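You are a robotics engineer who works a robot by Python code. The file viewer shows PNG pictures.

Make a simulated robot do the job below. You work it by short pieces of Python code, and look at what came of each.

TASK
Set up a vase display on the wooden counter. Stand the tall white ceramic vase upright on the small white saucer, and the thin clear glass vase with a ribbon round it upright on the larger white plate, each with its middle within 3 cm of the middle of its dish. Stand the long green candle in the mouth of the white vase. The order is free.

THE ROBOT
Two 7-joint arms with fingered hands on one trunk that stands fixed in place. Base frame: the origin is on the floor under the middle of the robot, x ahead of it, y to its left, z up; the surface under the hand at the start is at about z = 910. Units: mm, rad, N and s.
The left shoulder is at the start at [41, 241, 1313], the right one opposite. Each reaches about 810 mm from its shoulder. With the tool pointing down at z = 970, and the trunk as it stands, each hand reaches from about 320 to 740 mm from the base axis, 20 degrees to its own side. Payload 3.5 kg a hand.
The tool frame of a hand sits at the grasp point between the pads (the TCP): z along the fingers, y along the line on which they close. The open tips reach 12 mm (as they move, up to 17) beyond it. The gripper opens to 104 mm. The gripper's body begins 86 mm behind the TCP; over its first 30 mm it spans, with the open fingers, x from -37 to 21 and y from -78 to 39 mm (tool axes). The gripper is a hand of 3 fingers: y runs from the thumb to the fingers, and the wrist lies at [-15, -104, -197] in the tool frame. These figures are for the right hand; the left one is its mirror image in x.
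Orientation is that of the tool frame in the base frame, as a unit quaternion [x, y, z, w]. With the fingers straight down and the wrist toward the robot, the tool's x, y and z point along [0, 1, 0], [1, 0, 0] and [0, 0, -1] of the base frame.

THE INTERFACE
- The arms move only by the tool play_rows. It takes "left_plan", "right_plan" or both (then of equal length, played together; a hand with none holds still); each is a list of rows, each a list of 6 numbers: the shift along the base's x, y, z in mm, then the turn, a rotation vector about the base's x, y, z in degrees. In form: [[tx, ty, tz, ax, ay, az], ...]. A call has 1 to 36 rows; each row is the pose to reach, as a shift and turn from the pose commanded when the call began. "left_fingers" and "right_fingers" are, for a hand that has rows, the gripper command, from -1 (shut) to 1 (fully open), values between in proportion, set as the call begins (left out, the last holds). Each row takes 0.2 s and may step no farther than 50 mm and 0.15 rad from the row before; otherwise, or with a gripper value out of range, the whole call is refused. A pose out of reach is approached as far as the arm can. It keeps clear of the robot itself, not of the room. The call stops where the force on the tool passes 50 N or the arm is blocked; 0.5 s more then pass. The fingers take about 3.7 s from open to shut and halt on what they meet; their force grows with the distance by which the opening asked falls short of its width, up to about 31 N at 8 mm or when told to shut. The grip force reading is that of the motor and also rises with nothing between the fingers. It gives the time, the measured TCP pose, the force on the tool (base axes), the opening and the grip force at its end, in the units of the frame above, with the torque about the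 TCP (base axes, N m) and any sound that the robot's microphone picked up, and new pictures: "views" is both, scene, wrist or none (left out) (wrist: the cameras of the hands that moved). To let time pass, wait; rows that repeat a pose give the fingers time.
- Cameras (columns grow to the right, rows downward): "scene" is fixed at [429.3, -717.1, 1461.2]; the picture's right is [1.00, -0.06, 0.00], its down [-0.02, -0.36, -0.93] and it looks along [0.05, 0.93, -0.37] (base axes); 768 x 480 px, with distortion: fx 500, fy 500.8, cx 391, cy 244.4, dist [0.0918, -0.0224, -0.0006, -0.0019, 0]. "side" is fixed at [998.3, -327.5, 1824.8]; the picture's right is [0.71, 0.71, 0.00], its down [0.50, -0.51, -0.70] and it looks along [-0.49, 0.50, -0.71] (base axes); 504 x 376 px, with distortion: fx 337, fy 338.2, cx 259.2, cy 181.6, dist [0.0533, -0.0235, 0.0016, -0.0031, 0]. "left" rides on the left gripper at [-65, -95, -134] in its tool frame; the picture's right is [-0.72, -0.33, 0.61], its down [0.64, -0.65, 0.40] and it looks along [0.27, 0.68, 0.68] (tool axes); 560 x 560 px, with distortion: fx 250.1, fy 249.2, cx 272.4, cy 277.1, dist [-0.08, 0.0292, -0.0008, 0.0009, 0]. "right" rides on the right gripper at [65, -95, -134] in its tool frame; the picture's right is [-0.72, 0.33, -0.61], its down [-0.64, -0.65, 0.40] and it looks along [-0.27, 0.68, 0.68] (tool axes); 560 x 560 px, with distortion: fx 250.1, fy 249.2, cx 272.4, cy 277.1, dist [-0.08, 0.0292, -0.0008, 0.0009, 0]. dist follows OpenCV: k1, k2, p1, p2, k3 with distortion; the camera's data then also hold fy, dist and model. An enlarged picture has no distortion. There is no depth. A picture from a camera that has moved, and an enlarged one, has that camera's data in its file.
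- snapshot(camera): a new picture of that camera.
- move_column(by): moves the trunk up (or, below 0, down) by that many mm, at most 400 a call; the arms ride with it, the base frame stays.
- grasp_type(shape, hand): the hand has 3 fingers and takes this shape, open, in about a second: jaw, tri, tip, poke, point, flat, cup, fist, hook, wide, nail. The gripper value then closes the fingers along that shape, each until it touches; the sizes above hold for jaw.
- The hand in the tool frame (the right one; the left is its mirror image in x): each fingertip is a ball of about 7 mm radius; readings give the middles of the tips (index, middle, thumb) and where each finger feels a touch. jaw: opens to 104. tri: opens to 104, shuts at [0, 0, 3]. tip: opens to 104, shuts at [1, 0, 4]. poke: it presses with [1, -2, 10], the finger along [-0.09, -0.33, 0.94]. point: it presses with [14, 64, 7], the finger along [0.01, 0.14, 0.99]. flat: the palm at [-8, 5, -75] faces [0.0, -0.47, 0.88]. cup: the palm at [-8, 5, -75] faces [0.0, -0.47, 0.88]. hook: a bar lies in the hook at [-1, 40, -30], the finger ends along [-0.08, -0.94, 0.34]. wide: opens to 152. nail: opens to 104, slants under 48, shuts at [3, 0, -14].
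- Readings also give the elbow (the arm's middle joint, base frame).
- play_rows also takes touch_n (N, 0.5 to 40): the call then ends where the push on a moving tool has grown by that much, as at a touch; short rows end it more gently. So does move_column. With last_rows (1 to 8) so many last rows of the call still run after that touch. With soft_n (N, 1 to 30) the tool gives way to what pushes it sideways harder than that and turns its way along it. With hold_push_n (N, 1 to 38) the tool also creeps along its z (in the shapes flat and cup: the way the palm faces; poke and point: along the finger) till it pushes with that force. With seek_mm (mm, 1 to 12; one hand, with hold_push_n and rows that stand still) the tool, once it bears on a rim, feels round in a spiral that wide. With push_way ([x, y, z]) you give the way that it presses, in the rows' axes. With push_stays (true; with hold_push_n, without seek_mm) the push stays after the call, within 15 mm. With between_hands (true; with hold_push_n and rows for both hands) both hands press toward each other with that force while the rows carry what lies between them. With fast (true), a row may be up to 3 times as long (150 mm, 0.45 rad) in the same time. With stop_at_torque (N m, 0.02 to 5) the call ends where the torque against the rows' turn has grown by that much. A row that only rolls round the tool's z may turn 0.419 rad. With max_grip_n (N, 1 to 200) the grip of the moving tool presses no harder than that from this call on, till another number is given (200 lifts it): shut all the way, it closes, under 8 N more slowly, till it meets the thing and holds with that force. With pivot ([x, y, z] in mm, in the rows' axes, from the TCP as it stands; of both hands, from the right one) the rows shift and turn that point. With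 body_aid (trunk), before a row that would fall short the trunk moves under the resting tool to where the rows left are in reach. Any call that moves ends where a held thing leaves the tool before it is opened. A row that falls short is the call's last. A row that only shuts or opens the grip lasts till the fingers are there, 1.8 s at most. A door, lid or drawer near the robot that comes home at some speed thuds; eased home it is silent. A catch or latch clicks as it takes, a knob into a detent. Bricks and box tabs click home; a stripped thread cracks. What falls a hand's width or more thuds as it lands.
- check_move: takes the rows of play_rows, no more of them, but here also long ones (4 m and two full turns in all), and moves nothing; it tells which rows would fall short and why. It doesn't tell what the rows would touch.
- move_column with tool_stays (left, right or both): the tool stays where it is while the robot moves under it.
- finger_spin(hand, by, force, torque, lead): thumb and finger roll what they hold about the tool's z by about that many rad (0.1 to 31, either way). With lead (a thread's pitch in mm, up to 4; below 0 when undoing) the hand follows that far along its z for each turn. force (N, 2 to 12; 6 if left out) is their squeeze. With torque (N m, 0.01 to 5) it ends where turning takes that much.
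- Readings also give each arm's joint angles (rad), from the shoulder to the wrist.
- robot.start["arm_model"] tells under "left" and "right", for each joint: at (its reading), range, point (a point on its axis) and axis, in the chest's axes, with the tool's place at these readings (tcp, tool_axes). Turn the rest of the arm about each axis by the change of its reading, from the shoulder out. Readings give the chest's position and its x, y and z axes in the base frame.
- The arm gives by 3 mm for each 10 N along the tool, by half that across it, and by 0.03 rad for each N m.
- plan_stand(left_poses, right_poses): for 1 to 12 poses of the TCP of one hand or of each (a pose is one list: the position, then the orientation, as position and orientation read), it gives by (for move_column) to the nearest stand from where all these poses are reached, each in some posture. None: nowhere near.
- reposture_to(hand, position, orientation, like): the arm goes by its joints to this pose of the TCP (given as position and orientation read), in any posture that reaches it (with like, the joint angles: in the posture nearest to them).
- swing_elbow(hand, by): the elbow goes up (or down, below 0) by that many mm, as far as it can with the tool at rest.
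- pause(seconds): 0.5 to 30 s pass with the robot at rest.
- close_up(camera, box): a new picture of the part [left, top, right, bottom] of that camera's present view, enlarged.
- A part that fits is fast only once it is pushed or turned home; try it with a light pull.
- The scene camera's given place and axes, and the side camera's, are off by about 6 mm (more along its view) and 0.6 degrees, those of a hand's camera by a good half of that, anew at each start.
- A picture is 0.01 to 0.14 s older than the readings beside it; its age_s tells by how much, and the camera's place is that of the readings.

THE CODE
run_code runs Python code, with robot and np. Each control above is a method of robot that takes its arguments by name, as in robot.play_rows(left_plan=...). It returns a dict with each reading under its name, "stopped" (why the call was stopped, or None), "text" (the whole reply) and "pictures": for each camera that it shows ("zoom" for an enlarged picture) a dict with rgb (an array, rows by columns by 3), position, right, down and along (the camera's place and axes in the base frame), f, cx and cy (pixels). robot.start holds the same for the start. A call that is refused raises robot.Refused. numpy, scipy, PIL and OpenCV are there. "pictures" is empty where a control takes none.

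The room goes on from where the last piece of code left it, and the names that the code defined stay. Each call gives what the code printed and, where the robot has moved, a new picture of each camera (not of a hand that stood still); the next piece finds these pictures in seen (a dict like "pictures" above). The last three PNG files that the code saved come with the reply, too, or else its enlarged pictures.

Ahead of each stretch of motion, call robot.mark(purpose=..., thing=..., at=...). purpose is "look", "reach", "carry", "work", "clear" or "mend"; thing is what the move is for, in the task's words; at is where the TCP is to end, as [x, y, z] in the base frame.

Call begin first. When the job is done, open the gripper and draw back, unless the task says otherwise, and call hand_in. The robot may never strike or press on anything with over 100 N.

Request:
begin()

```text
The code runs in /workdir/runs/start0.
clock: 0.0
left_position: [356.6, 458.3, 1300.3]
left_orientation: [0.707, 0.707, 0.0, 0.0]
left_ft_force: [-0.7, 0.0, 0.1]
left_torque: [0.01, 0.0, 0.0]
left_finger_gap: 103.8
left_grip_force: 0.0
left_shape: jaw
left_fingertips: [[-5.6, 58.1, 2.5], [10.1, 59.3, 4.4], [-0.2, -59.3, 1.4]]
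left_joint angles: [0.291, 1.443, 0.567, 1.99, 1.525, -1.758, 0.354]
left_elbow: [66.9, 544.9, 1296.9]
right_position: [407.5, 41.5, 1340.7]
right_orientation: [0.707, 0.707, -0.001, 0.0]
right_ft_force: [0.3, -0.1, 0.5]
right_torque: [-0.01, 0.0, 0.04]
right_finger_gap: 103.5
right_grip_force: 0.1
right_shape: jaw
right_fingertips: [[6.6, 57.7, 3.5], [-11.2, 59.3, 4.6], [-0.2, -59.6, 2.0]]
right_joint angles: [2.1, 0.096, -1.306, 1.648, -1.731, 1.829, -1.634]
right_elbow: [305.4, -242.7, 1455.7]
trunk travel left (down, up): [-408.0, 346.0]
chest position: [20.3, 0.1, 1314.3]
chest axes: [[0.9984, 0.0, -0.0574], [0.0, 1.0, 0.0], [0.0574, 0.0, 0.9984]]
at 0 s; pictures: scene, right, left, side
```

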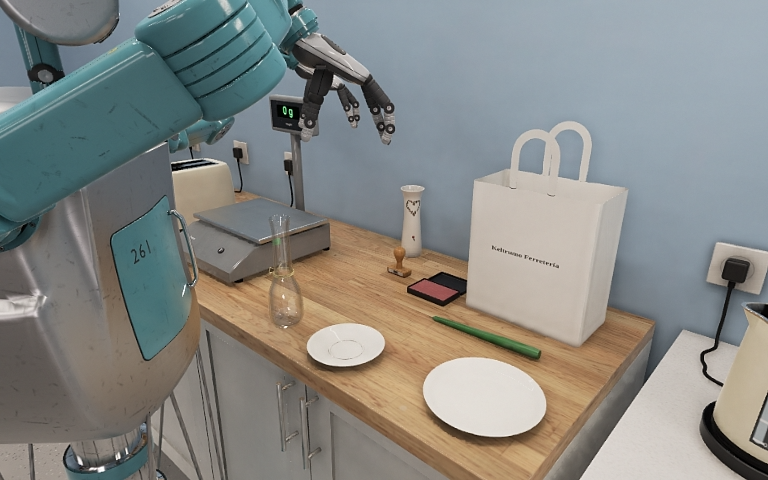

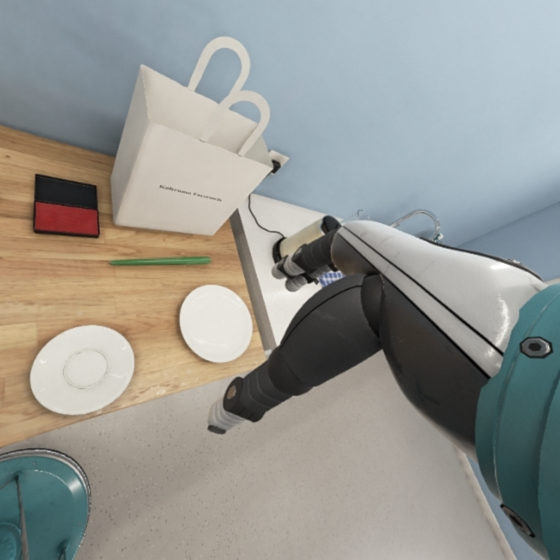

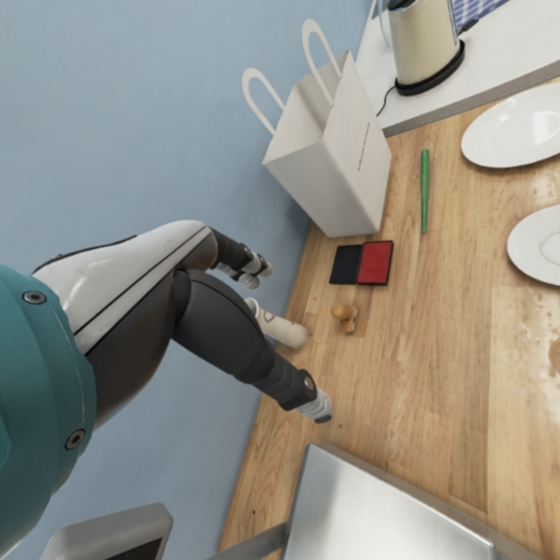

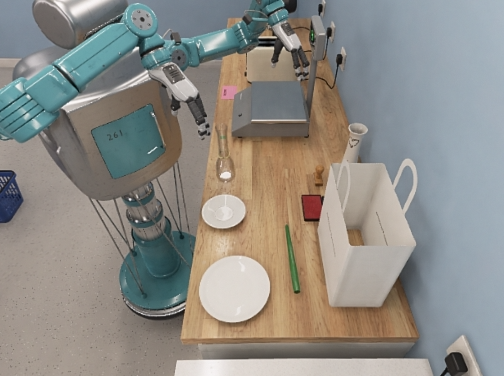

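```python
import json
S=robot.start
print(S.keys())
for k,v in S['pictures'].items():
    print(k,{a:(b if a!='rgb' else b.shape) for a,b in v.items()})
print(json.dumps(S['arm_model']))
from PIL import Image
z1=robot.close_up(camera='scene',box=[350,170,478,300])
print({a:(b if a!='rgb' else b.shape) for a,b in z1['pictures']['zoom'].items()})
print(z1['text'])
z2=robot.close_up(camera='scene',box=[220,200,360,340])
z3=robot.close_up(camera='side',box=[300,110,400,210])
```

```text
dict_keys(['stopped', 'text', 'clock', 'left_position', 'left_orientation', 'left_ft_force', 'left_torque', 'left_finger_gap', 'left_grip_force', 'left_shape', 'left_fingertips', 'left_joint angles', 'left_elbow', 'right_position', 'right_orientation', 'right_ft_force', 'right_torque', 'right_finger_gap', 'right_grip_force', 'right_shape', 'right_fingertips', 'right_joint angles', 'right_elbow', 'trunk travel left (down, up)', 'chest position', 'chest axes', 'pictures', 'arm_model'])
scene {'position': array([ 429.3, -717.1, 1461.2]), 'right': array([ 0.9983, -0.059 ,  0.    ]), 'down': array([-0.0216, -0.3646, -0.9309]), 'along': array([ 0.0549,  0.9293, -0.3652]), 'f': 500.0, 'cx': 391.0, 'cy': 244.4, 'fy': 500.8, 'dist': array([ 0.0918, -0.0224, -0.0006, -0.0019,  0.    ]), 'model': 'radial', 'age_s': 0.082, 'rgb': (480, 768, 3)}
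right {'position': array([ 312.1,  106.3, 1475.4]), 'right': array([ 0.3266, -0.719 ,  0.6135]), 'down': array([-0.6539, -0.6406, -0.4026]), 'along': array([ 0.6825, -0.2697, -0.6794]), 'f': 250.1, 'cx': 272.4, 'cy': 277.1, 'fy': 249.2, 'dist': array([-0.08  ,  0.0292, -0.0008,  0.0009,  0.    ]), 'model': 'radial', 'age_s': 0.045, 'rgb': (560, 560, 3)}
left {'position': array([ 262.2,  392.7, 1432.8]), 'right': array([-0.3267, -0.7191, -0.6133]), 'down': array([-0.6529,  0.641 , -0.4037]), 'along': array([ 0.6833,  0.2685, -0.6789]), 'f': 250.1, 'cx': 272.4, 'cy': 277.1, 'fy': 249.2, 'dist': array([-0.08  ,  0.0292, -0.0008,  0.0009,  0.    ]), 'model': 'radial', 'age_s': 0.045, 'rgb': (560, 560, 3)}
side {'position': array([ 998.3, -327.5, 1824.8]), 'right': array([0.7077, 0.7065, 0.    ]), 'down': array([ 0.5041, -0.505 , -0.7007]), 'along': array([-0.495 ,  0.4959, -0.7135]), 'f': 337.0, 'cx': 259.2, 'cy': 181.6, 'fy': 338.2, 'dist': array([ 0.0533, -0.0235,  0.0016, -0.0031,  0.    ]), 'model': 'radial', 'age_s': 0.062, 'rgb': (376, 504, 3)}
{"left": {"at": [0.29164, 1.44251, 0.56723, 1.9895, 1.52507, -1.75737, 0.35378], "range": [[-1.15192, 2.96706], [-0.40143, 2.56563], [-2.56563, 2.56563], [0.03491, 2.51327], [-2.86234, 2.86234], [-2.00713, 2.00713], [-3.00197, 3.00197]], "point": [[20.0, 173.5, 0.0], [20.0, 240.5, 0.0], [23.3, 330.3, -11.1], [49.9, 541.6, -15.3], [110.4, 538.1, 56.0], [220.8, 473.7, 195.6], [256.4, 473.6, 153.7]], "axis": [[0.0, -1.0, 0.0], [0.9578, 0.0, 0.2876], [-0.0368, -0.9918, 0.1225], [0.7552, -0.1078, -0.6466], [-0.583, 0.3405, -0.7377], [-0.2649, -0.938, -0.2236], [-0.6465, 0.0007, 0.7629]], "slides": [false, false, false, false, false, false, false], "tcp": [336.4, 458.4, 4.7], "tool_axes": [[0.0006, 1.0, -0.0004], [0.9984, -0.0006, 0.0572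], [0.0572, -0.0004, -0.9984]]}, "right": {"at": [2.09893, 0.09547, -1.30516, 1.64742, -1.73067, 1.82893, -1.63345], "range": [[-1.15192, 2.96706], [-0.40143, 2.56563], [-2.56563, 2.56563], [0.03491, 2.51327], [-2.86234, 2.86234], [-2.00713, 2.00713], [-3.00197, 3.00197]], "point": [[20.0, -173.5, 0.0], [20.0, -240.5, 0.0], [97.8, -249.2, 45.4], [277.8, -241.7, 159.1], [291.8, -156.3, 194.9], [269.3, 26.3, 239.2], [304.9, 26.3, 197.3]], "axis": [[0.0, -1.0, 0.0], [0.5039, 0.0, -0.8638], [0.8598, -0.0954, 0.5016], [-0.5078, -0.2614, 0.8208], [-0.1185, 0.965, 0.234], [-0.7616, 0.0628, -0.645], [0.6463, -0.0002, -0.7631]], "slides": [false, false, false, false, false, false, false], "tcp": [384.8, 41.4, 48.2], "tool_axes": [[0.0003, 1.0, -0.0001], [0.9984, -0.0003, 0.0569], [0.0569, -0.0001, -0.9984]]}}
{'position': array([ 429.3, -717.1, 1461.2]), 'right': array([ 0.9983, -0.059 ,  0.    ]), 'down': array([-0.0216, -0.3646, -0.9309]), 'along': array([ 0.0549,  0.9293, -0.3652]), 'f': 1852.5, 'cx': 298.9, 'cy': 274.5, 'age_s': 0.082, 'rgb': (480, 768, 3)}
3.71 times; it has an f, cx and cy of its own
at 0 s; pictures: 002_zoom.png, 003_zoom.png, 004_zoom.png
```

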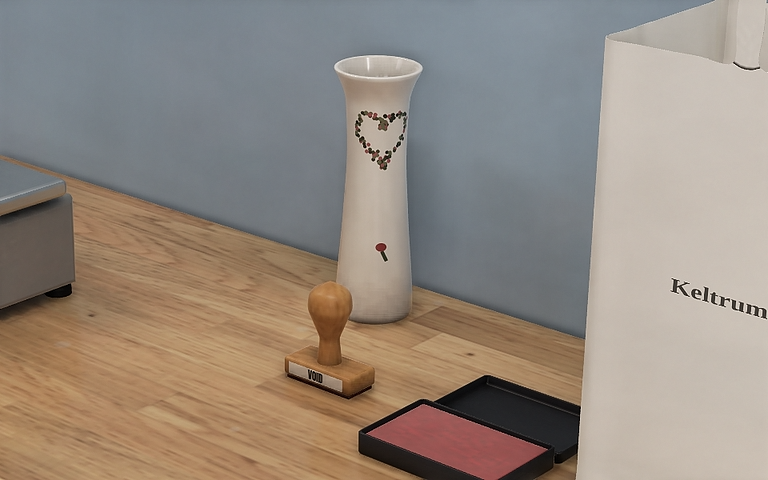

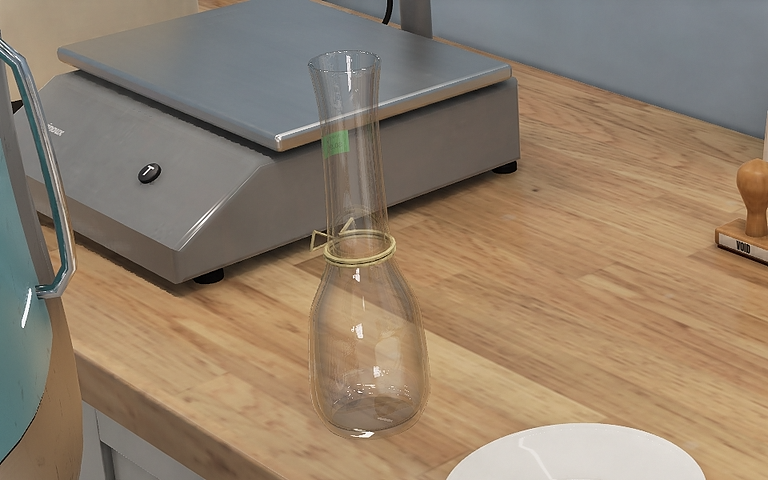

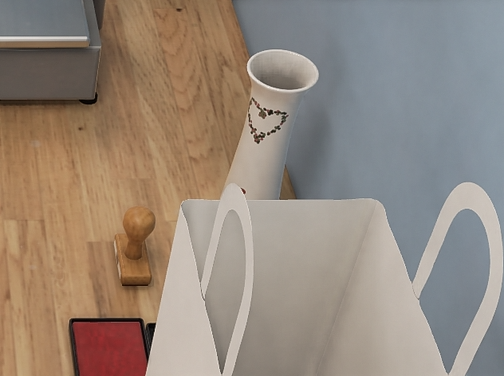

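```python
import cv2
def ray(p,u,v):
    fy=p.get('fy',p['f'])
    if 'dist' in p:
        K=np.array([[p['f'],0,p['cx']],[0,fy,p['cy']],[0,0,1.]])
        x,y=cv2.undistortPointsIter(np.array([[[u,v]]],float),K,np.array(p['dist']),None,None,(3,100,1e-9))[0,0]
    else:
        x,y=(u-p['cx'])/p['f'],(v-p['cy'])/fy
    d=np.array(p['along'])+x*np.array(p['right'])+y*np.array(p['down'])
    return np.array(p['position']),d/np.linalg.norm(d)
def onz(p,u,v,z):
    o,d=ray(p,u,v); return o+d*(z-o[2])/d[2]
def tri(*obs):
    A=np.zeros((3,3));b=np.zeros(3);rs=[]
    for p,u,v in obs:
        o,d=ray(p,u,v);M=np.eye(3)-np.outer(d,d);A+=M;b+=M@o;rs.append((o,M))
    X=np.linalg.solve(A,b)
    return X.round(1),[round(float(np.linalg.norm(M@(X-o))),1) for o,M in rs]
def proj(p,X):
    X=np.atleast_2d(X)-np.array(p['position'])
    R=np.array([p['right'],p['down'],p['along']])
    c=X@R.T; x=c[:,0]/c[:,2];y=c[:,1]/c[:,2]
    if 'dist' in p:
        k1,k2,p1,p2,k3=p['dist'];r2=x*x+y*y;s=1+k1*r2+k2*r2**2+k3*r2**3
        x,y=x*s+2*p1*x*y+p2*(r2+2*x*x),y*s+p1*(r2+2*y*y)+2*p2*x*y
    return np.stack([p['f']*x+p['cx'],p.get('fy',p['f'])*y+p['cy']],1)
def zoom(cam,box): return robot.close_up(camera=cam,box=box)['pictures']['zoom']
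Z1,Z2,Z3=[z['pictures']['zoom'] for z in (z1,z2,z3)]
Z4=zoom('side',[170,115,290,235])
Z5=zoom('side',[180,210,340,330])
Z6=zoom('scene',[295,290,560,450])
np.set_printoptions(suppress=True,precision=3,linewidth=160)
```

```text
at 0 s; pictures: 005_zoom.png, 006_zoom.png, 007_zoom.png
```

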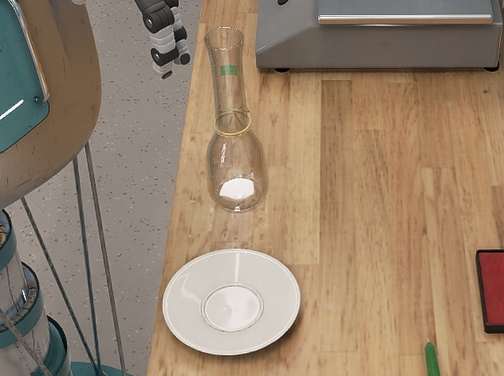

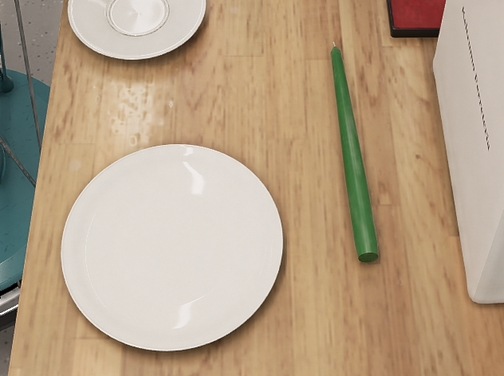

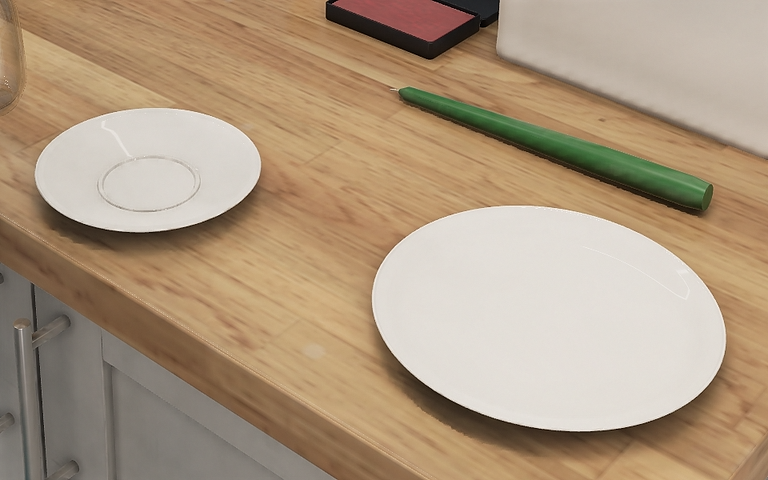

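```python
print('white mouth',tri((Z1,378.5,67.5),(Z3,283,71)))
print('glass mouth',tri((Z2,344.5,61.5),(Z4,224,39)))
print('ribbon',tri((Z2,360,247),(Z4,232,124)))
print('saucer well',tri((Z6,149,184),(Z4,232.5,307)))
print('saucer rim c',tri((Z6,148,169),(Z4,231.5,301)))
print('plate',tri((Z6,549,316),(Z5,172,246)))
print('candle butt',tri((Z6,707.5,197),(Z5,368,257)))
print('candle tip',tri((Z6,399,91),(Z5,334.5,47)))
print('stamp top',tri((Z1,330,300),(Z3,139,222)))
print('white base',onz(Z1,374,310,910))
print('glass base',onz(Z2,371,415,910))
Z7=zoom('left',[225,230,405,370])
Z8=zoom('right',[15,230,275,430])
Z9=zoom('left',[380,80,560,300])
```

```text
white mouth (array([ 564.7,  599.1, 1107. ]), [1.3, 1.3])
glass mouth (array([ 265.2,  229.6, 1150.6]), [0.8, 0.8])
ribbon (array([ 265.5,  228.6, 1034.1]), [0.0, 0.0])
saucer well (array([392.6, 108.4, 922.3]), [0.3, 0.3])
saucer rim c (array([392.6, 107.9, 933.7]), [0.7, 0.7])
plate (array([623.3, -50.3, 928.3]), [2.2, 2.2])
candle butt (array([754.7,  68.3, 923.7]), [1.6, 1.6])
candle tip (array([574.7, 225.3, 919.1]), [0.7, 0.7])
stamp top (array([521. , 464.6, 976.9]), [0.6, 0.6])
white base [565.945 606.683 910.   ]
glass base [260.457 245.733 910.   ]
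at 0 s; pictures: 008_zoom.png, 009_zoom.png, 010_zoom.png
```

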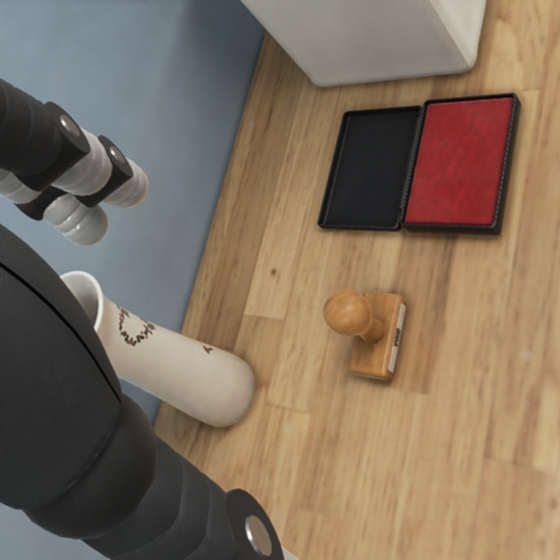

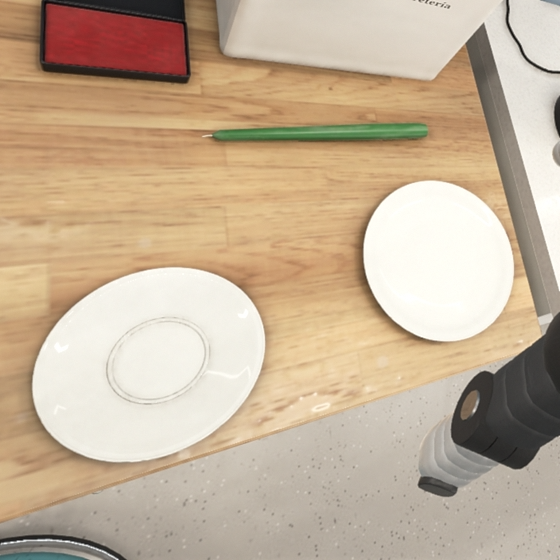

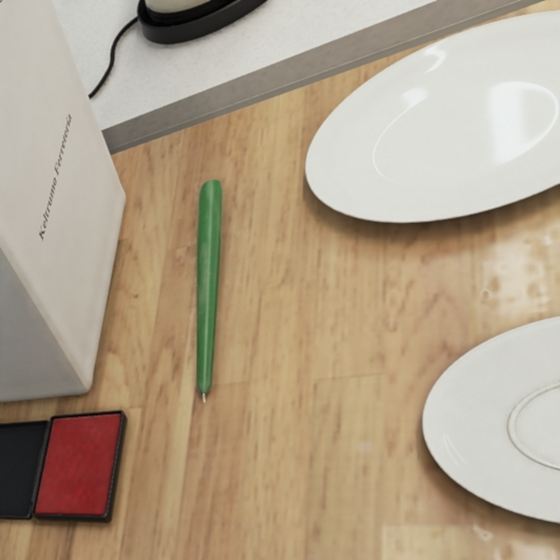

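```python
Z10=zoom('scene',[380,240,500,320])
Z11=zoom('side',[280,160,360,230])
Z12=zoom('scene',[280,70,420,160])
```

```text
at 0 s; pictures: 011_zoom.png, 012_zoom.png, 013_zoom.png
```

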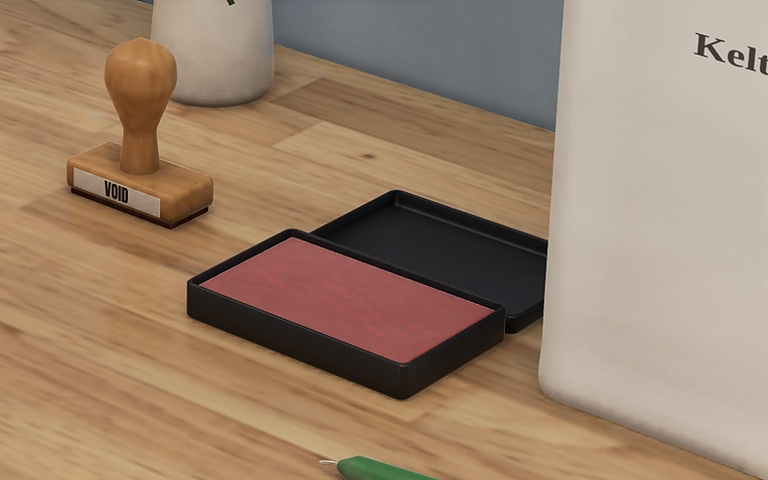

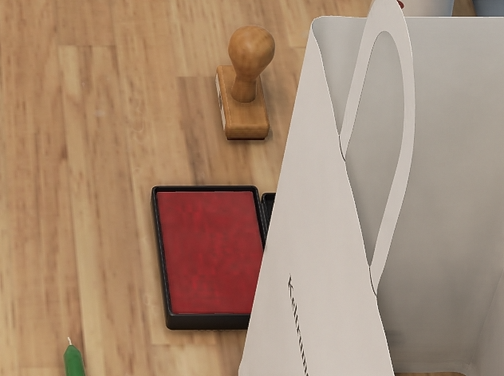

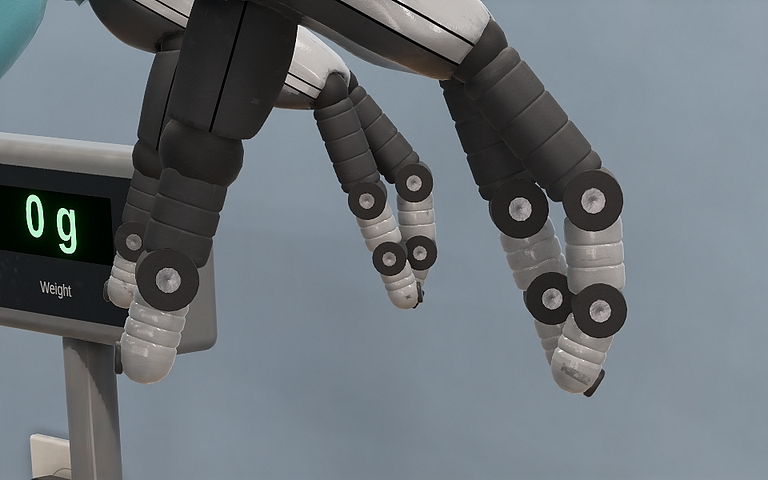

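```python
Z13=zoom('side',[150,70,250,150])
Z14=zoom('scene',[440,110,700,360])
Z15=zoom('side',[300,140,440,330])
```

```text
at 0 s; pictures: 014_zoom.png, 015_zoom.png, 016_zoom.png
```

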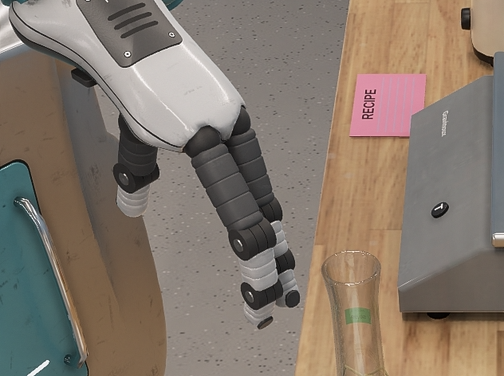

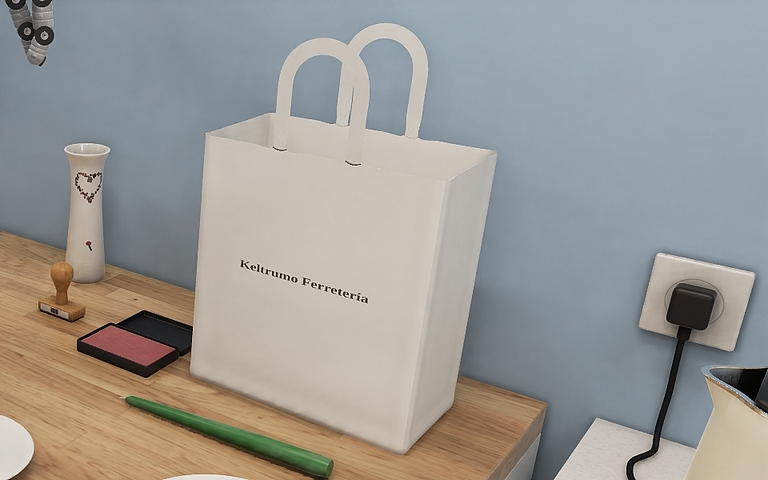

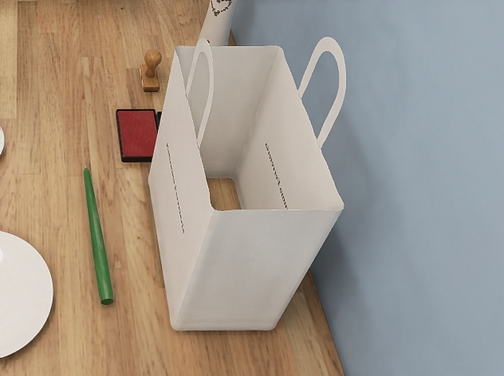

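```python
Z16=zoom('right',[20,20,300,300])
Z17=zoom('left',[220,10,480,270])
Z18=zoom('side',[250,10,350,100])
```

```text
at 0 s; pictures: 017_zoom.png, 018_zoom.png, 019_zoom.png
```

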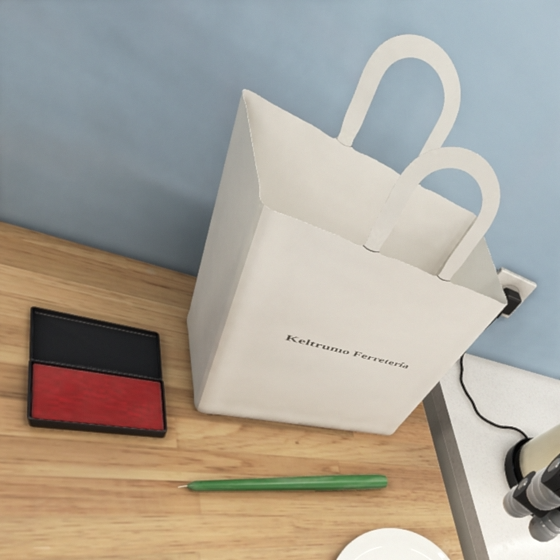

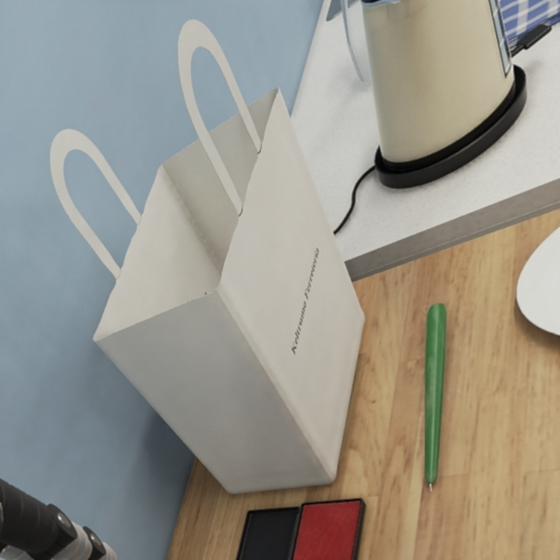

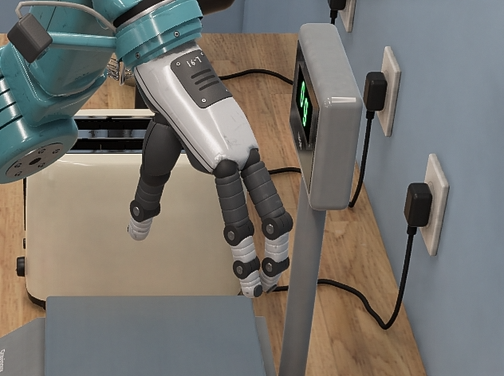

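```python
from scipy.spatial.transform import Rotation as Rot
from scipy.optimize import least_squares
camof={}
for n,zs in dict(scene=[Z1,Z2,Z6,Z10,Z12,Z14],side=[Z3,Z4,Z5,Z11,Z13,Z15,Z18],right=[Z8,Z16],left=[Z7,Z9,Z17]).items():
    for z in zs: z['cam']=n
for n in S['pictures']: S['pictures'][n]['cam']=n
F={'wick':[(Z10,320,461),(Z11,69,337),(Z8,202,137),(Z9,204,403)],
'A':[(Z10,198,284),(Z11,157,193),(Z16,32,417),(Z7,495,225)],
'B':[(Z10,292,237),(Z11,255,192),(Z16,34,364),(Z7,406,223)],
'C':[(Z10,403,364),(Z11,171,313),(Z16,163,429),(Z7,514,97)],
'D':[(Z10,495,311),(Z16,160,383),(Z7,427,104)],
'bagFL':[(Z14,206,134),(Z15,176,47),(Z16,262,205),(Z17,219,290)],
'bagBL':[(Z14,272,112),(Z15,281,46),(Z16,245,89),(Z17,94,339)],
'bagFR':[(Z14,447,181),(Z15,214,210),(Z16,507,303),(Z17,279,88)],
'bagBR':[(Z14,497,151),(Z15,343,209),(Z17,161,166)],
'wmouth':[(Z1,378.5,67.5),(Z3,283,71)],
'gmouth':[(Z2,344.5,61.5),(Z13,351,268)],
'ribbon':[(Z2,360,247),(Z4,232,124)],
'well':[(Z6,149,184),(Z4,232.5,307),(Z8,158,360)],
'butt':[(Z6,707.5,197),(Z5,368,257),(Z8,427,130),(Z9,211,184)],
'stamp':[(Z10,141,72),(Z11,252,48),(Z7,347,313)]}
def tipw(h,i,st=S):
    return np.array(st[h+'_position'])+Rot.from_quat(st[h+'_orientation']).apply(st[h+'_fingertips'][i])
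K=[(tipw('right',2),[(Z12,146,360),(Z13,131,205)]),(tipw('right',1),[(Z12,575,370),(Z13,258,315)]),(tipw('left',2),[(Z12,122,293),(Z18,138,231)]),(tipw('left',0),[(Z12,403,294),(Z18,251,288)])]
for X,ob in K:
    print(X,[ (proj(p,X)[0].round(1),(u,v)) for p,u,v in ob],tri(*ob))
cams=['scene','side','right','left']
def corr(p,c):
    q=dict(p);R=Rot.from_rotvec(c[3:]);q['position']=np.array(p['position'])+c[:3]
    for k in('right','down','along'):q[k]=R.apply(p[k])
    return q
names=list(F)
x0=np.concatenate([np.zeros(24)]+[tri(*F[n])[0] for n in names])
def res(x):
    C={n:x[6*i:6*i+6] for i,n in enumerate(cams)};r=[]
    for j,n in enumerate(names):
        X=x[24+3*j:27+3*j]
        for p,u,v in F[n]: r+=list((proj(corr(p,C[p['cam']]),X)[0]-[u,v])/(2.0 if n[:3]=='bag' else 1.2))
    for X,ob in K:
        for p,u,v in ob: r+=list((proj(corr(p,C[p['cam']]),X)[0]-[u,v])/4)
    for n in cams:
        s=1 if n in('scene','side') else .6
        r+=list(C[n][:3]/(4*s))+list(C[n][3:]/(np.radians(.4)*s))
    return np.array(r)
sol=least_squares(res,x0,x_scale='jac')
CC={n:sol.x[6*i:6*i+6] for i,n in enumerate(cams)}
print(sol.cost,len(sol.fun))
for n in cams: print(n,CC[n][:3],np.degrees(CC[n][3:]))
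PT={n:sol.x[24+3*j:27+3*j] for j,n in enumerate(names)}
for n in PT: print(n,PT[n].round(1))
```

```text
[ 347.897   41.297 1338.785] [(array([145.6, 348. ]), (146, 360)), (array([155.4, 199.2]), (131, 205))] (array([ 348.1,   26.8, 1339.7]), [2.2, 2.2])
[ 466.793   30.293 1336.032] [(array([579.4, 360.5]), (575, 370)), (array([280.3, 309.9]), (258, 315))] (array([ 464.3,   18.9, 1336.4]), [1.2, 1.2])
[ 297.3  458.1 1298.9] [(array([127.6, 282.6]), (122, 293)), (array([154.5, 228.9]), (138, 231))] (array([ 294.9,  443.4, 1298.9]), [2.6, 2.6])
[ 414.7  452.7 1297.8] [(array([406.1, 284.7]), (403, 294)), (array([267.1, 286.3]), (251, 288))] (array([ 412. ,  439. , 1298.1]), [2.5, 2.5])
24.99837216488583 140
scene [-1.847 -0.864  1.916] [ 0.08  -0.035 -0.18 ]
side [ 1.533  4.802 -4.584] [ 0.205  0.178 -0.458]
right [ 3.125 -0.975 -1.276] [-0.03  -0.177  0.052]
left [-1.111  1.893  5.336] [-0.137 -0.191  0.004]
wick [571.9 243.2 914.1]
A [538.5 368.6 925. ]
B [583.3 414.4 923.4]
C [610.3 295.8 925.1]
D [655.1 341.3 923.7]
bagFL [ 663.9  297.5 1204.5]
bagBL [ 765.3  395.3 1205.9]
bagFR [ 848.9  113.2 1203.6]
bagBR [ 947.7  212.9 1203.8]
wmouth [ 569.6  612.7 1105.9]
gmouth [ 264.1  246.4 1147.7]
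ribbon [ 264.2  245.6 1029.5]
well [392.2 124.3 915.3]
butt [758.2  75.7 922.9]
stamp [524.6 480.2 972.6]
at 0 s; pictures: none, as the robot has not moved
```

```python
def cz(p,cam=None): return corr(p,CC[cam or p['cam']])
def rad_at(p,u,v,axis_xy):
    o,d=ray(p,u,v); 
    t=np.dot(np.array(axis_xy)-o[:2],d[:2])/np.dot(d[:2],d[:2]); X=o+t*d
    n=np.array([d[1],-d[0]]);n/=np.linalg.norm(n)
    return round(float(np.dot(X[:2]-axis_xy,n)),1),round(float(X[2]),1)
W=PT['wmouth'][:2];G=PT['gmouth'][:2]
print('white')
for v,a,b in [(67,334,423),(85,343,414),(100,346,410),(140,346,407),(180,345,407),(220,342,409),(260,338,411),(290,336,412),(305,336,412)]:
    print(rad_at(cz(Z1),a,v,W),rad_at(cz(Z1),b,v,W))
print('glass')
for v,a,b in [(62,308,381),(90,315,379),(120,320,379),(160,323,383),(200,326,387),(235,326,391),(270,322,398),(300,313,416),(340,308,427),(380,309,430),(410,316,425)]:
    print(rad_at(cz(Z2),a,v,G),rad_at(cz(Z2),b,v,G))
def fitcircle(obs,x0):
    def r(x): return [np.linalg.norm(onz(p,u,v,x[2])[:2]-x[:2])-x[3] for p,u,v in obs]
    s=least_squares(r,x0);return s.x.round(1),np.round(s.fun,1)
print('plate',fitcircle([(cz(Z6),*q) for q in[(372,297),(726,337),(520,205),(578,431)]]+[(cz(Z5),*q) for q in[(61,250),(283,240),(180,144),(165,351)]]+[(cz(Z8),*q) for q in[(363,250),(514,270),(430,180),(446,341)]],[620,-40,928,100]))
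print('saucer',fitcircle([(cz(Z6),*q) for q in[(35,174),(261,165),(155,108),(140,232)]]+[(cz(Z4),*q) for q in[(162,305),(300,298),(236,249),(228,355)]]+[(cz(Z8),*q) for q in[(33,383),(265,343),(172,267),(118,462)]],[392,120,930,75]))
print('well',fitcircle([(cz(Z6),*q) for q in[(97,186),(200,182),(152,156),(147,211)]]+[(cz(Z4),*q) for q in[(201,308),(264,306),(234,284),(231,332)]]+[(cz(Z8),*q) for q in[(107,369),(210,352),(170,317),(146,404)]],[392,120,920,35]))
print('wall base',[onz(cz(Z1),*q,910).round(0) for q in[(0,155),(335,260),(415,286),(580,337)]],[onz(cz(Z7),*q,910).round(0) for q in[(266,33),(186,335)]])
sc=cz(S['pictures']['scene']);sd=cz(S['pictures']['side'])
print('front edge',[onz(sd,*q,910).round(0) for q in[(182,338),(203,190),(222,60),(418,338)]])
print('scale corner',tri((cz(Z2),278,140),(cz(Z4),319,17)),onz(cz(Z2),208,280,910),onz(cz(Z2),505,172,910))
print('scale corner back',tri((cz(Z2),511,66),(cz(Z3),88,38)))
print('display',tri((cz(Z12),213,345),(cz(Z18),347,207)),tri((sc,270,96),(cz(Z18),300,26)))
print('bag bottom',onz(cz(Z14),191,374,910),onz(cz(Z14),405,454,910))
print('bag handle top',tri((cz(Z14),325,39),(cz(Z16),455,148)))
```

```text
white
(-33.0, 1106.1) (33.0, 1106.9)
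(-26.2, 1092.3) (26.7, 1093.0)
(-23.8, 1080.7) (24.0, 1081.3)
(-23.5, 1049.5) (22.4, 1050.1)
(-24.0, 1017.7) (23.1, 1018.5)
(-25.9, 985.5) (25.3, 986.3)
(-28.7, 952.7) (27.6, 953.6)
(-30.1, 927.7) (28.9, 928.7)
(-30.0, 915.1) (29.2, 916.2)
glass
(-20.6, 1149.1) (20.7, 1146.0)
(-18.1, 1131.7) (18.3, 1128.8)
(-16.9, 1112.9) (17.0, 1110.1)
(-17.2, 1087.7) (17.5, 1084.6)
(-17.6, 1062.1) (18.0, 1058.7)
(-19.5, 1039.4) (18.8, 1035.5)
(-23.7, 1016.7) (21.4, 1011.9)
(-30.7, 997.5) (30.9, 990.6)
(-36.0, 971.0) (35.8, 962.5)
(-37.7, 943.5) (35.9, 934.2)
(-35.3, 921.9) (31.5, 913.0)
plate (array([623.7, -37.1, 929.6, 100. ]), array([-0.4, -0.3,  1. ,  0.6,  0.2, -0.7, -0.2,  0.7,  0.4, -0.4, -0.3, -0.5]))
saucer (array([393.1, 122.6, 930.8,  74.8]), array([ 0.1,  0.1,  0.3,  0.5,  0.5, -0.5, -0.1, -0.1, -0.2, -0.6,  0.6, -0.6]))
well (array([393.1, 122.8, 917.3,  34. ]), array([ 0.8, -0.1, -1. , -1. ,  0.7,  0.2, -0.3,  0.1,  0.1,  0.1,  0.9, -0.3]))
wall base [array([ 243., 1035.,  910.]), array([548., 727., 910.]), array([608., 664., 910.]), array([720., 553., 910.])] [array([869., 399., 910.]), array([640., 623., 910.])]
front edge [array([ 623., -222.,  910.]), array([250., 144., 910.]), array([-487.,  882.,  910.]), array([1057.,  206.,  910.])]
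scale corner (array([ 171.9,  476.2, 1013.9]), [0.8, 0.8]) [114.587 458.912 910.   ] [321.907 660.488 910.   ]
scale corner back (array([ 332.6,  632.8, 1015.7]), [1.2, 1.2])
display (array([ 312.6,  718.3, 1235.1]), [0.6, 0.6]) (array([ 174.5,  809.8, 1330.8]), [1.4, 1.4])
bag bottom [666.156 301.144 910.   ] [852.102 115.484 910.   ]
bag handle top (array([ 758.1,  221.6, 1314.3]), [4.3, 4.3])
at 0 s; pictures: none, as the robot has not moved
```

```python
def frame(y,z):
    y=np.array(y,float);z=np.array(z,float);z/=np.linalg.norm(z);y-=z*(y@z);y/=np.linalg.norm(y)
    return Rot.from_matrix(np.stack([np.cross(y,z),y,z],1))
def down(yaw):
    a=np.radians(yaw);return frame([np.cos(a),np.sin(a),0],[0,0,-1])
def side(yaw,tilt,xup):
    a,t=np.radians(yaw),np.radians(tilt)
    z=[np.cos(a)*np.cos(t),np.sin(a)*np.cos(t),-np.sin(t)]
    y=np.array([np.sin(a),-np.cos(a),0])*(1 if xup else -1)
    return frame(y,z)
def pose(p,R): return [float(a) for a in p]+[float(a) for a in R.as_quat()]
cur={h:(np.array(S[h+'_position']),Rot.from_quat(S[h+'_orientation'])) for h in('left','right')}
def rows(h,poses):
    p0,R0=cur[h]
    return [[float(a) for a in np.concatenate([np.array(p)-p0,np.degrees((R*R0.inv()).as_rotvec())])] for p,R in poses]
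for name,kw in [('R candle',dict(right_poses=[pose([599,219,922],down(48))])),('L candle',dict(left_poses=[pose([599,219,922],down(48))])),
 ('R glass',dict(right_poses=[pose([264,246,1115],down(60)),pose([624,-37,1122],down(20))])),
 ('R glass side',dict(right_poses=[pose([264,246,1095],side(120,30,1)),pose([624,-37,1102],side(50,30,1))])),
 ('L white',dict(left_poses=[pose([570,613,1060],side(30,25,0)),pose([393,123,1067],side(-80,25,0))])),
 ('L candle in',dict(left_poses=[pose([393,123,1140],side(-20,0,1)),pose([393,123,1350],side(-20,0,1))])),
 ('R candle in',dict(right_poses=[pose([393,123,1140],side(90,0,1)),pose([393,123,1350],side(90,0,1))]))]:
    print(name,robot.plan_stand(**kw)['text'])
r=robot.check_move(right_plan=rows('right',[([264,246,1200],down(60)),([264,246,1115],down(60)),([264,246,1170],down(60)),([624,-37,1170],down(20)),([624,-37,1122],down(20)),([599,219,1100],down(48)),([599,219,922],down(48))]))
print(r)
```

```text
R candle by: None
L candle by: -200.0
R glass by: -100.0
R glass side by: 0.0
L white by: -400.0
L candle in by: 200.0
R candle in by: 0.0
{'stopped': None, 'text': 'right hand would fall short: row 6, 7 (row 6: joint 7 at its end (1 is at the shoulder); short by 82.0 mm and 0.157 rad; the last pose is in reach with the trunk moved by -250.0 mm; with body_aid the robot looks for a place from which the rows are in reach)\nright fingertips at the last pose, as now bent (base frame): [[633.0, 266.0, 919.0], [647.0, 255.0, 917.0], [560.0, 175.0, 919.0]]', 'right hand would fall short': 'row 6, 7 (row 6: joint 7 at its end (1 is at the shoulder); short by 82.0 mm and 0.157 rad; the last pose is in reach with the trunk moved by -250.0 mm; with body_aid the robot looks for a place from which the rows are in reach)', 'right fingertips at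 the last pose, as now bent (base frame)': [[633.0, 266.0, 919.0], [647.0, 255.0, 917.0], [560.0, 175.0, 919.0]], 'pictures': {}}
at 0 s; pictures: scene, side
```

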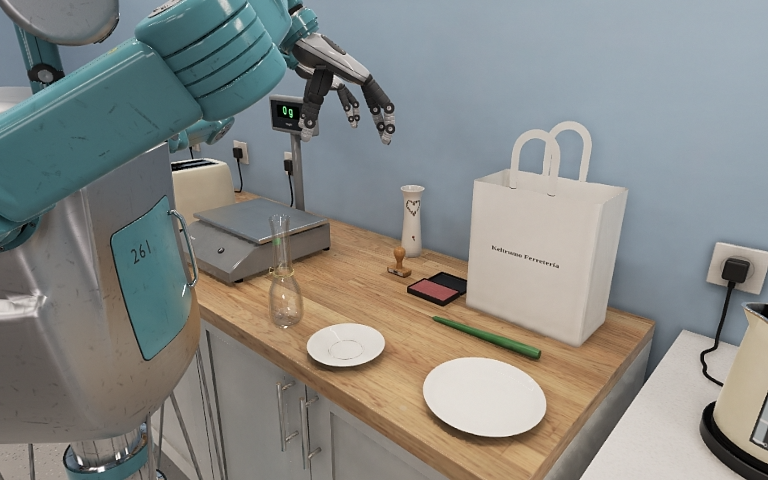

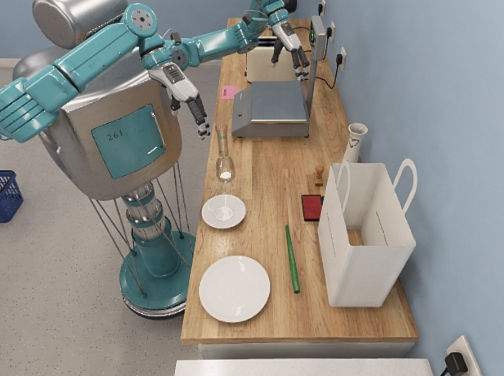

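```python
AM=S['arm_model']
chest=[np.array(S['chest position']),np.array(S['chest axes']).T]
def fk(h,q,ch=None,full=False):
    ch=ch or chest;m=AM[h];R=np.eye(3);t=np.zeros(3);P=[];A=[]
    for i in range(7):
        a=np.array(m['axis'][i]);a=a/np.linalg.norm(a);p=np.array(m['point'][i])
        P.append(ch[0]+ch[1]@(R@p+t));A.append(ch[1]@R@a)
        th=q[i]-m['at'][i];Kx=np.array([[0,-a[2],a[1]],[a[2],0,-a[0]],[-a[1],a[0],0]])
        Ri=np.eye(3)+np.sin(th)*Kx+(1-np.cos(th))*Kx@Kx
        t=t+R@(p-Ri@p);R=R@Ri
    X=ch[0]+ch[1]@(R@np.array(m['tcp'])+t);M=ch[1]@R@np.array(m['tool_axes']).T
    return (X,M,np.array(P),np.array(A)) if full else (X,M)
for h in('left','right'):
    X,M,P,A=fk(h,S[h+'_joint angles'],full=True);print(h,X,P.round(0))
def ik(h,p,R,q0,ch=None,it=60):
    q=np.array(q0,float);lo,hi=np.array(AM[h]['range']).T;Rm=R.as_matrix()
    for k in range(it):
        X,M,P,A=fk(h,q,ch,True)
        e=np.concatenate([(np.array(p)-X)/300,Rot.from_matrix(Rm@M.T).as_rotvec()])
        if np.linalg.norm(e)<1e-3:break
        J=np.concatenate([np.cross(A,X-P).T/300,A.T])
        free=np.ones(7)
        for _ in range(3):
            Jf=J*free;dq=Jf.T@np.linalg.solve(Jf@Jf.T+1e-3*np.eye(6),e)
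            bad=((q<=lo+1e-6)&(dq<0))|((q>=hi-1e-6)&(dq>0))
            if not bad.any():break
            free[bad]=0
        dq*=min(1,.4/max(abs(dq).max(),1e-9));q=np.clip(q+dq,lo,hi)
    return q,np.linalg.norm(e),P
rng=np.random.default_rng(0)
def sols(h,p,R,n=25,ch=None,show=4):
    lo,hi=np.array(AM[h]['range']).T;o=[]
    for k in range(n):
        q,e,P=ik(h,p,R,rng.uniform(lo,hi),ch)
        if e<2e-3:o.append((min((q-lo).min(),(hi-q).min()),q,P))
    o.sort(key=lambda a:-a[0])
    print(h,p,len(o))
    for m,q,P in o[:show]:print('  ',round(m,2),q.round(2),'elbow',P[3].round(0),'wrist',P[5].round(0))
sols('left',[570,613,1060],side(30,25,0))
sols('left',[393,123,1067],side(-80,25,0))
sols('left',[599,219,922],down(48))
sols('left',[393,123,1140],side(-20,0,1))
sols('left',[393,123,1350],side(-20,0,1))
sols('right',[264,246,1115],down(60))
sols('right',[264,246,1095],side(120,30,1))
sols('right',[624,-37,1102],side(50,30,1))
sols('right',[393,123,1140],side(90,0,1))
print('chest handle',tri((sc,172,211),(sd,156,110)),tri((sc,190,285),(sd,150,152)))
print('door',tri((sc,165,196),(sd,153,104)),tri((sc,110,238),(sd,91,131)),tri((sc,145,360),(sd,113,178)))
```

```text
left [ 356.266  458.487 1299.439] [[  40.  174. 1313.]
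 [  40.  241. 1313.]
 [  43.  330. 1302.]
 [  69.  542. 1296.]
 [ 134.  538. 1364.]
 [ 252.  474. 1497.]
 [ 285.  474. 1453.]]
right [ 407.4     41.183 1340.524] [[  40. -173. 1313.]
 [  40. -240. 1313.]
 [ 121. -249. 1354.]
 [ 307. -242. 1457.]
 [ 323. -156. 1492.]
 [ 303.   26. 1538.]
 [ 336.   26. 1494.]]
left [570, 613, 1060] 11
   0.58 [ 0.57  0.28  0.28  1.3   2.28  1.06 -0.86] elbow [ 206.  331. 1076.] wrist [ 462.  430. 1130.]
   0.44 [ 0.55  0.6  -0.16  1.3  -0.54 -1.28  2.57] elbow [ 184.  407. 1105.] wrist [ 462.  430. 1130.]
   0.38 [ 0.54  0.49  0.    1.3   2.49  1.21 -0.68] elbow [ 189.  381. 1090.] wrist [ 462.  430. 1130.]
   0.38 [ 0.56  0.66 -0.26  1.3  -0.47 -1.32  2.63] elbow [ 183.  420. 1114.] wrist [ 462.  430. 1130.]
left [393, 123, 1067] 15
   0.19 [-0.12  0.74 -0.23  2.32 -2.37  0.62 -1.94] elbow [  28.  438. 1084.] wrist [ 258.  287. 1137.]
   0.19 [ 1.17  1.24 -1.82  2.32  2.58  0.48 -0.13] elbow [ 148.  517. 1252.] wrist [ 258.  287. 1137.]
   0.09 [-0.04 -0.31  0.37  2.32 -2.31  1.5  -2.82] elbow [  38.  158. 1022.] wrist [ 258.  287. 1137.]
   0.04 [ 0.71  1.24 -1.31  2.32  2.82  0.41 -0.46] elbow [ 122.  517. 1220.] wrist [ 258.  287. 1137.]
left [599, 219, 922] 12
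   0.6 [ 1.2   0.36 -1.49  1.11  0.59 -1.41  1.75] elbow [ 307.  320. 1195.] wrist [ 518.  152. 1119.]
   0.19 [ 0.7  -0.21  0.02  1.11 -0.69 -1.36  0.92] elbow [ 240.  178. 1094.] wrist [ 518.  152. 1119.]
   0.17 [ 0.7  -0.23  0.05  1.11 -0.72 -1.35  0.9 ] elbow [ 240.  174. 1095.] wrist [ 518.  152. 1119.]
   0.16 [ 0.7  -0.24  0.08  1.11 -0.74 -1.34  0.89] elbow [ 239.  170. 1096.] wrist [ 518.  152. 1119.]
left [393, 123, 1140] 16
   0.1 [ 0.51  1.27 -1.07  2.41 -1.6  -0.2   0.98] elbow [ 102.  522. 1218.] wrist [ 243.  289. 1155.]
   0.1 [ 0.12  1.15 -0.61  2.41  0.43  0.01 -1.1 ] elbow [  72.  509. 1176.] wrist [ 243.  289. 1155.]
   0.1 [ 0.12  1.15 -0.61  2.41  0.51  0.01 -1.19] elbow [  72.  509. 1176.] wrist [ 243.  289. 1155.]
   0.1 [-0.13  0.86 -0.25  2.41  1.55 -0.33 -2.33] elbow [  30.  464. 1109.] wrist [ 243.  289. 1155.]
left [393, 123, 1350] 0
right [264, 246, 1115] 4
   0.03 [ 2.02 -0.37 -1.8   1.68  1.25 -0.86  1.26] elbow [ 293. -105. 1410.] wrist [ 225.  148. 1312.]
   0.0 [ 2.14 -0.4  -1.87  1.68 -1.82  0.73 -1.83] elbow [ 277.  -97. 1437.] wrist [ 225.  148. 1312.]
   0.0 [ 2.14 -0.4  -1.87  1.68  1.32 -0.74  1.31] elbow [ 277.  -97. 1436.] wrist [ 225.  148. 1312.]
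   0.0 [ 1.11 -0.4  -1.27  1.68 -2.52  1.61 -2.44] elbow [ 276.  -97. 1188.] wrist [ 225.  148. 1312.]
right [264, 246, 1095] 12
   0.49 [ 1.11  0.08 -1.59  1.92  0.4  -0.67  1.97] elbow [ 304. -237. 1164.] wrist [ 263.   39. 1181.]
   0.44 [ 1.42  0.04 -1.86  1.92  0.16 -0.57  2.53] elbow [ 335. -224. 1244.] wrist [ 263.   39. 1181.]
   0.36 [ 0.56 -0.04 -1.12  1.92  0.54 -0.97  1.21] elbow [ 195. -202. 1056.] wrist [ 263.   39. 1181.]
   0.16 [ 1.04  0.08 -1.53  1.92 -2.7   0.7  -1.28] elbow [ 294. -237. 1147.] wrist [ 263.   39. 1180.]
right [624, -37, 1102] 6
   0.71 [ 0.81  0.31 -0.87  1.68 -0.04 -1.08  2.09] elbow [ 255. -312. 1111.] wrist [ 429. -107. 1188.]
   0.61 [ 0.71  0.21 -0.71  1.68 -0.08 -1.07  1.92] elbow [ 238. -286. 1088.] wrist [ 429. -107. 1188.]
   0.0 [ 1.79  0.33 -2.23  1.68  0.23 -0.97 -3.  ] elbow [ 332. -317. 1344.] wrist [ 429. -107. 1188.]
   0.0 [ 0.46 -0.4  -0.06  1.68 -0.24 -0.95  1.08] elbow [ 176. -121. 1070.] wrist [ 429. -107. 1188.]
right [393, 123, 1140] 13
   0.47 [ 0.36  0.26 -0.9   2.04  0.15 -0.44  1.84] elbow [ 146. -298. 1035.] wrist [ 289.  -74. 1125.]
   0.47 [ 0.49  0.35 -1.04  2.04 -0.12 -0.44  2.23] elbow [ 176. -321. 1055.] wrist [ 289.  -75. 1125.]
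   0.46 [ 1.47  0.35 -2.1   2.04  2.39  0.98  0.54] elbow [ 326. -320. 1254.] wrist [ 289.  -74. 1125.]
   0.46 [ 1.24  0.44 -1.85  2.04  2.41  0.8   0.29] elbow [ 300. -344. 1197.] wrist [ 289.  -74. 1125.]
chest handle (array([ 115.6,  107.8, 1208.5]), [1.0, 1.0]) (array([ 154.2,   31.9, 1106.1]), [1.9, 1.9])
door (array([ 111.5,  104.5, 1232.9]), [1.6, 1.6]) (array([ 115.9,  -98. , 1236.6]), [0.7, 0.7]) (array([ 126.6,  -97.1, 1057.1]), [0.0, 0.0])
at 0 s; pictures: none, as the robot has not moved
```

```python
def chk(h,poses):
    return robot.check_move(**{h+'_plan':rows(h,poses)})['text'].split('\n')[0]
for t in (15,30,45,60,75):
  for yw,yw2 in ((120,90),(135,100),(150,110)):
    R=side(yw,t,1);R2=side(yw2,t,1);g=np.array([264,246,1105.]);pl=np.array([624,-37,1112.])
    print(t,yw,chk('right',[(g-R.apply([0,0,100]),R),(g,R),(g+[0,0,60],R),(pl+[0,0,55],R2),(pl,R2),(pl-R2.apply([0,0,130]),R2)]))
for yw in (30,45):
  for yw2 in (-20,-45):
    print('L',yw,yw2,chk('left',[([590,225,1050],down(48)),([599,219,922],down(48)),([590,225,1000],down(48)),([520,400,1300],side(80,10,1)),([570,613,1350],side(yw,0,1)),([570,613,1135],side(yw,0,1)),([570,613,1060],side(yw,15,1)),([570,613,1180],side(yw,15,1)),([393,123,1150],side(yw2,15,1)),([393,123,1065],side(yw2,15,1))]))
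```

```text
15 120 every row is in reach
15 135 every row is in reach
15 150 right hand would fall short: row 4, 5, 6 (row 4: joint 7 at its end (1 is at the shoulder); short by 9.0 mm and 0.017 rad; the last pose is in reach with the trunk moved by -150.0 mm; with body_aid the robot looks for a place from which the rows are in reach)
30 120 every row is in reach
30 135 every row is in reach
30 150 right hand would fall short: row 5, 6 (row 5: joint 7 at its end (1 is at the shoulder); short by 20.0 mm and 0.0 rad; the last pose is in reach with the trunk moved by -50.0 mm; with body_aid the robot looks for a place from which the rows are in reach)
45 120 every row is in reach
45 135 every row is in reach
45 150 right hand would fall short: row 6 (row 6: joint 7 at its end (1 is at the shoulder); short by 42.0 mm and 0.0 rad; another posture of the arm reaches the last pose; with body_aid the robot looks for a place from which the rows are in reach)
60 120 every row is in reach
60 135 every row is in reach
60 150 every row is in reach
75 120 every row is in reach
75 135 every row is in reach
75 150 every row is in reach
L 30 -20 left hand would fall short: row 6 (row 6: joint 5 at its end (1 is at the shoulder); short by 179.0 mm and 0.0 rad; another posture of the arm reaches the last pose; with body_aid the robot looks for a place from which the rows are in reach)
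L 30 -45 left hand would fall short: row 6 (row 6: joint 5 at its end (1 is at the shoulder); short by 179.0 mm and 0.0 rad; another posture of the arm reaches the last pose; with body_aid the robot looks for a place from which the rows are in reach)
L 45 -20 every row is in reach
L 45 -45 every row is in reach
at 0 s; pictures: scene, side
```

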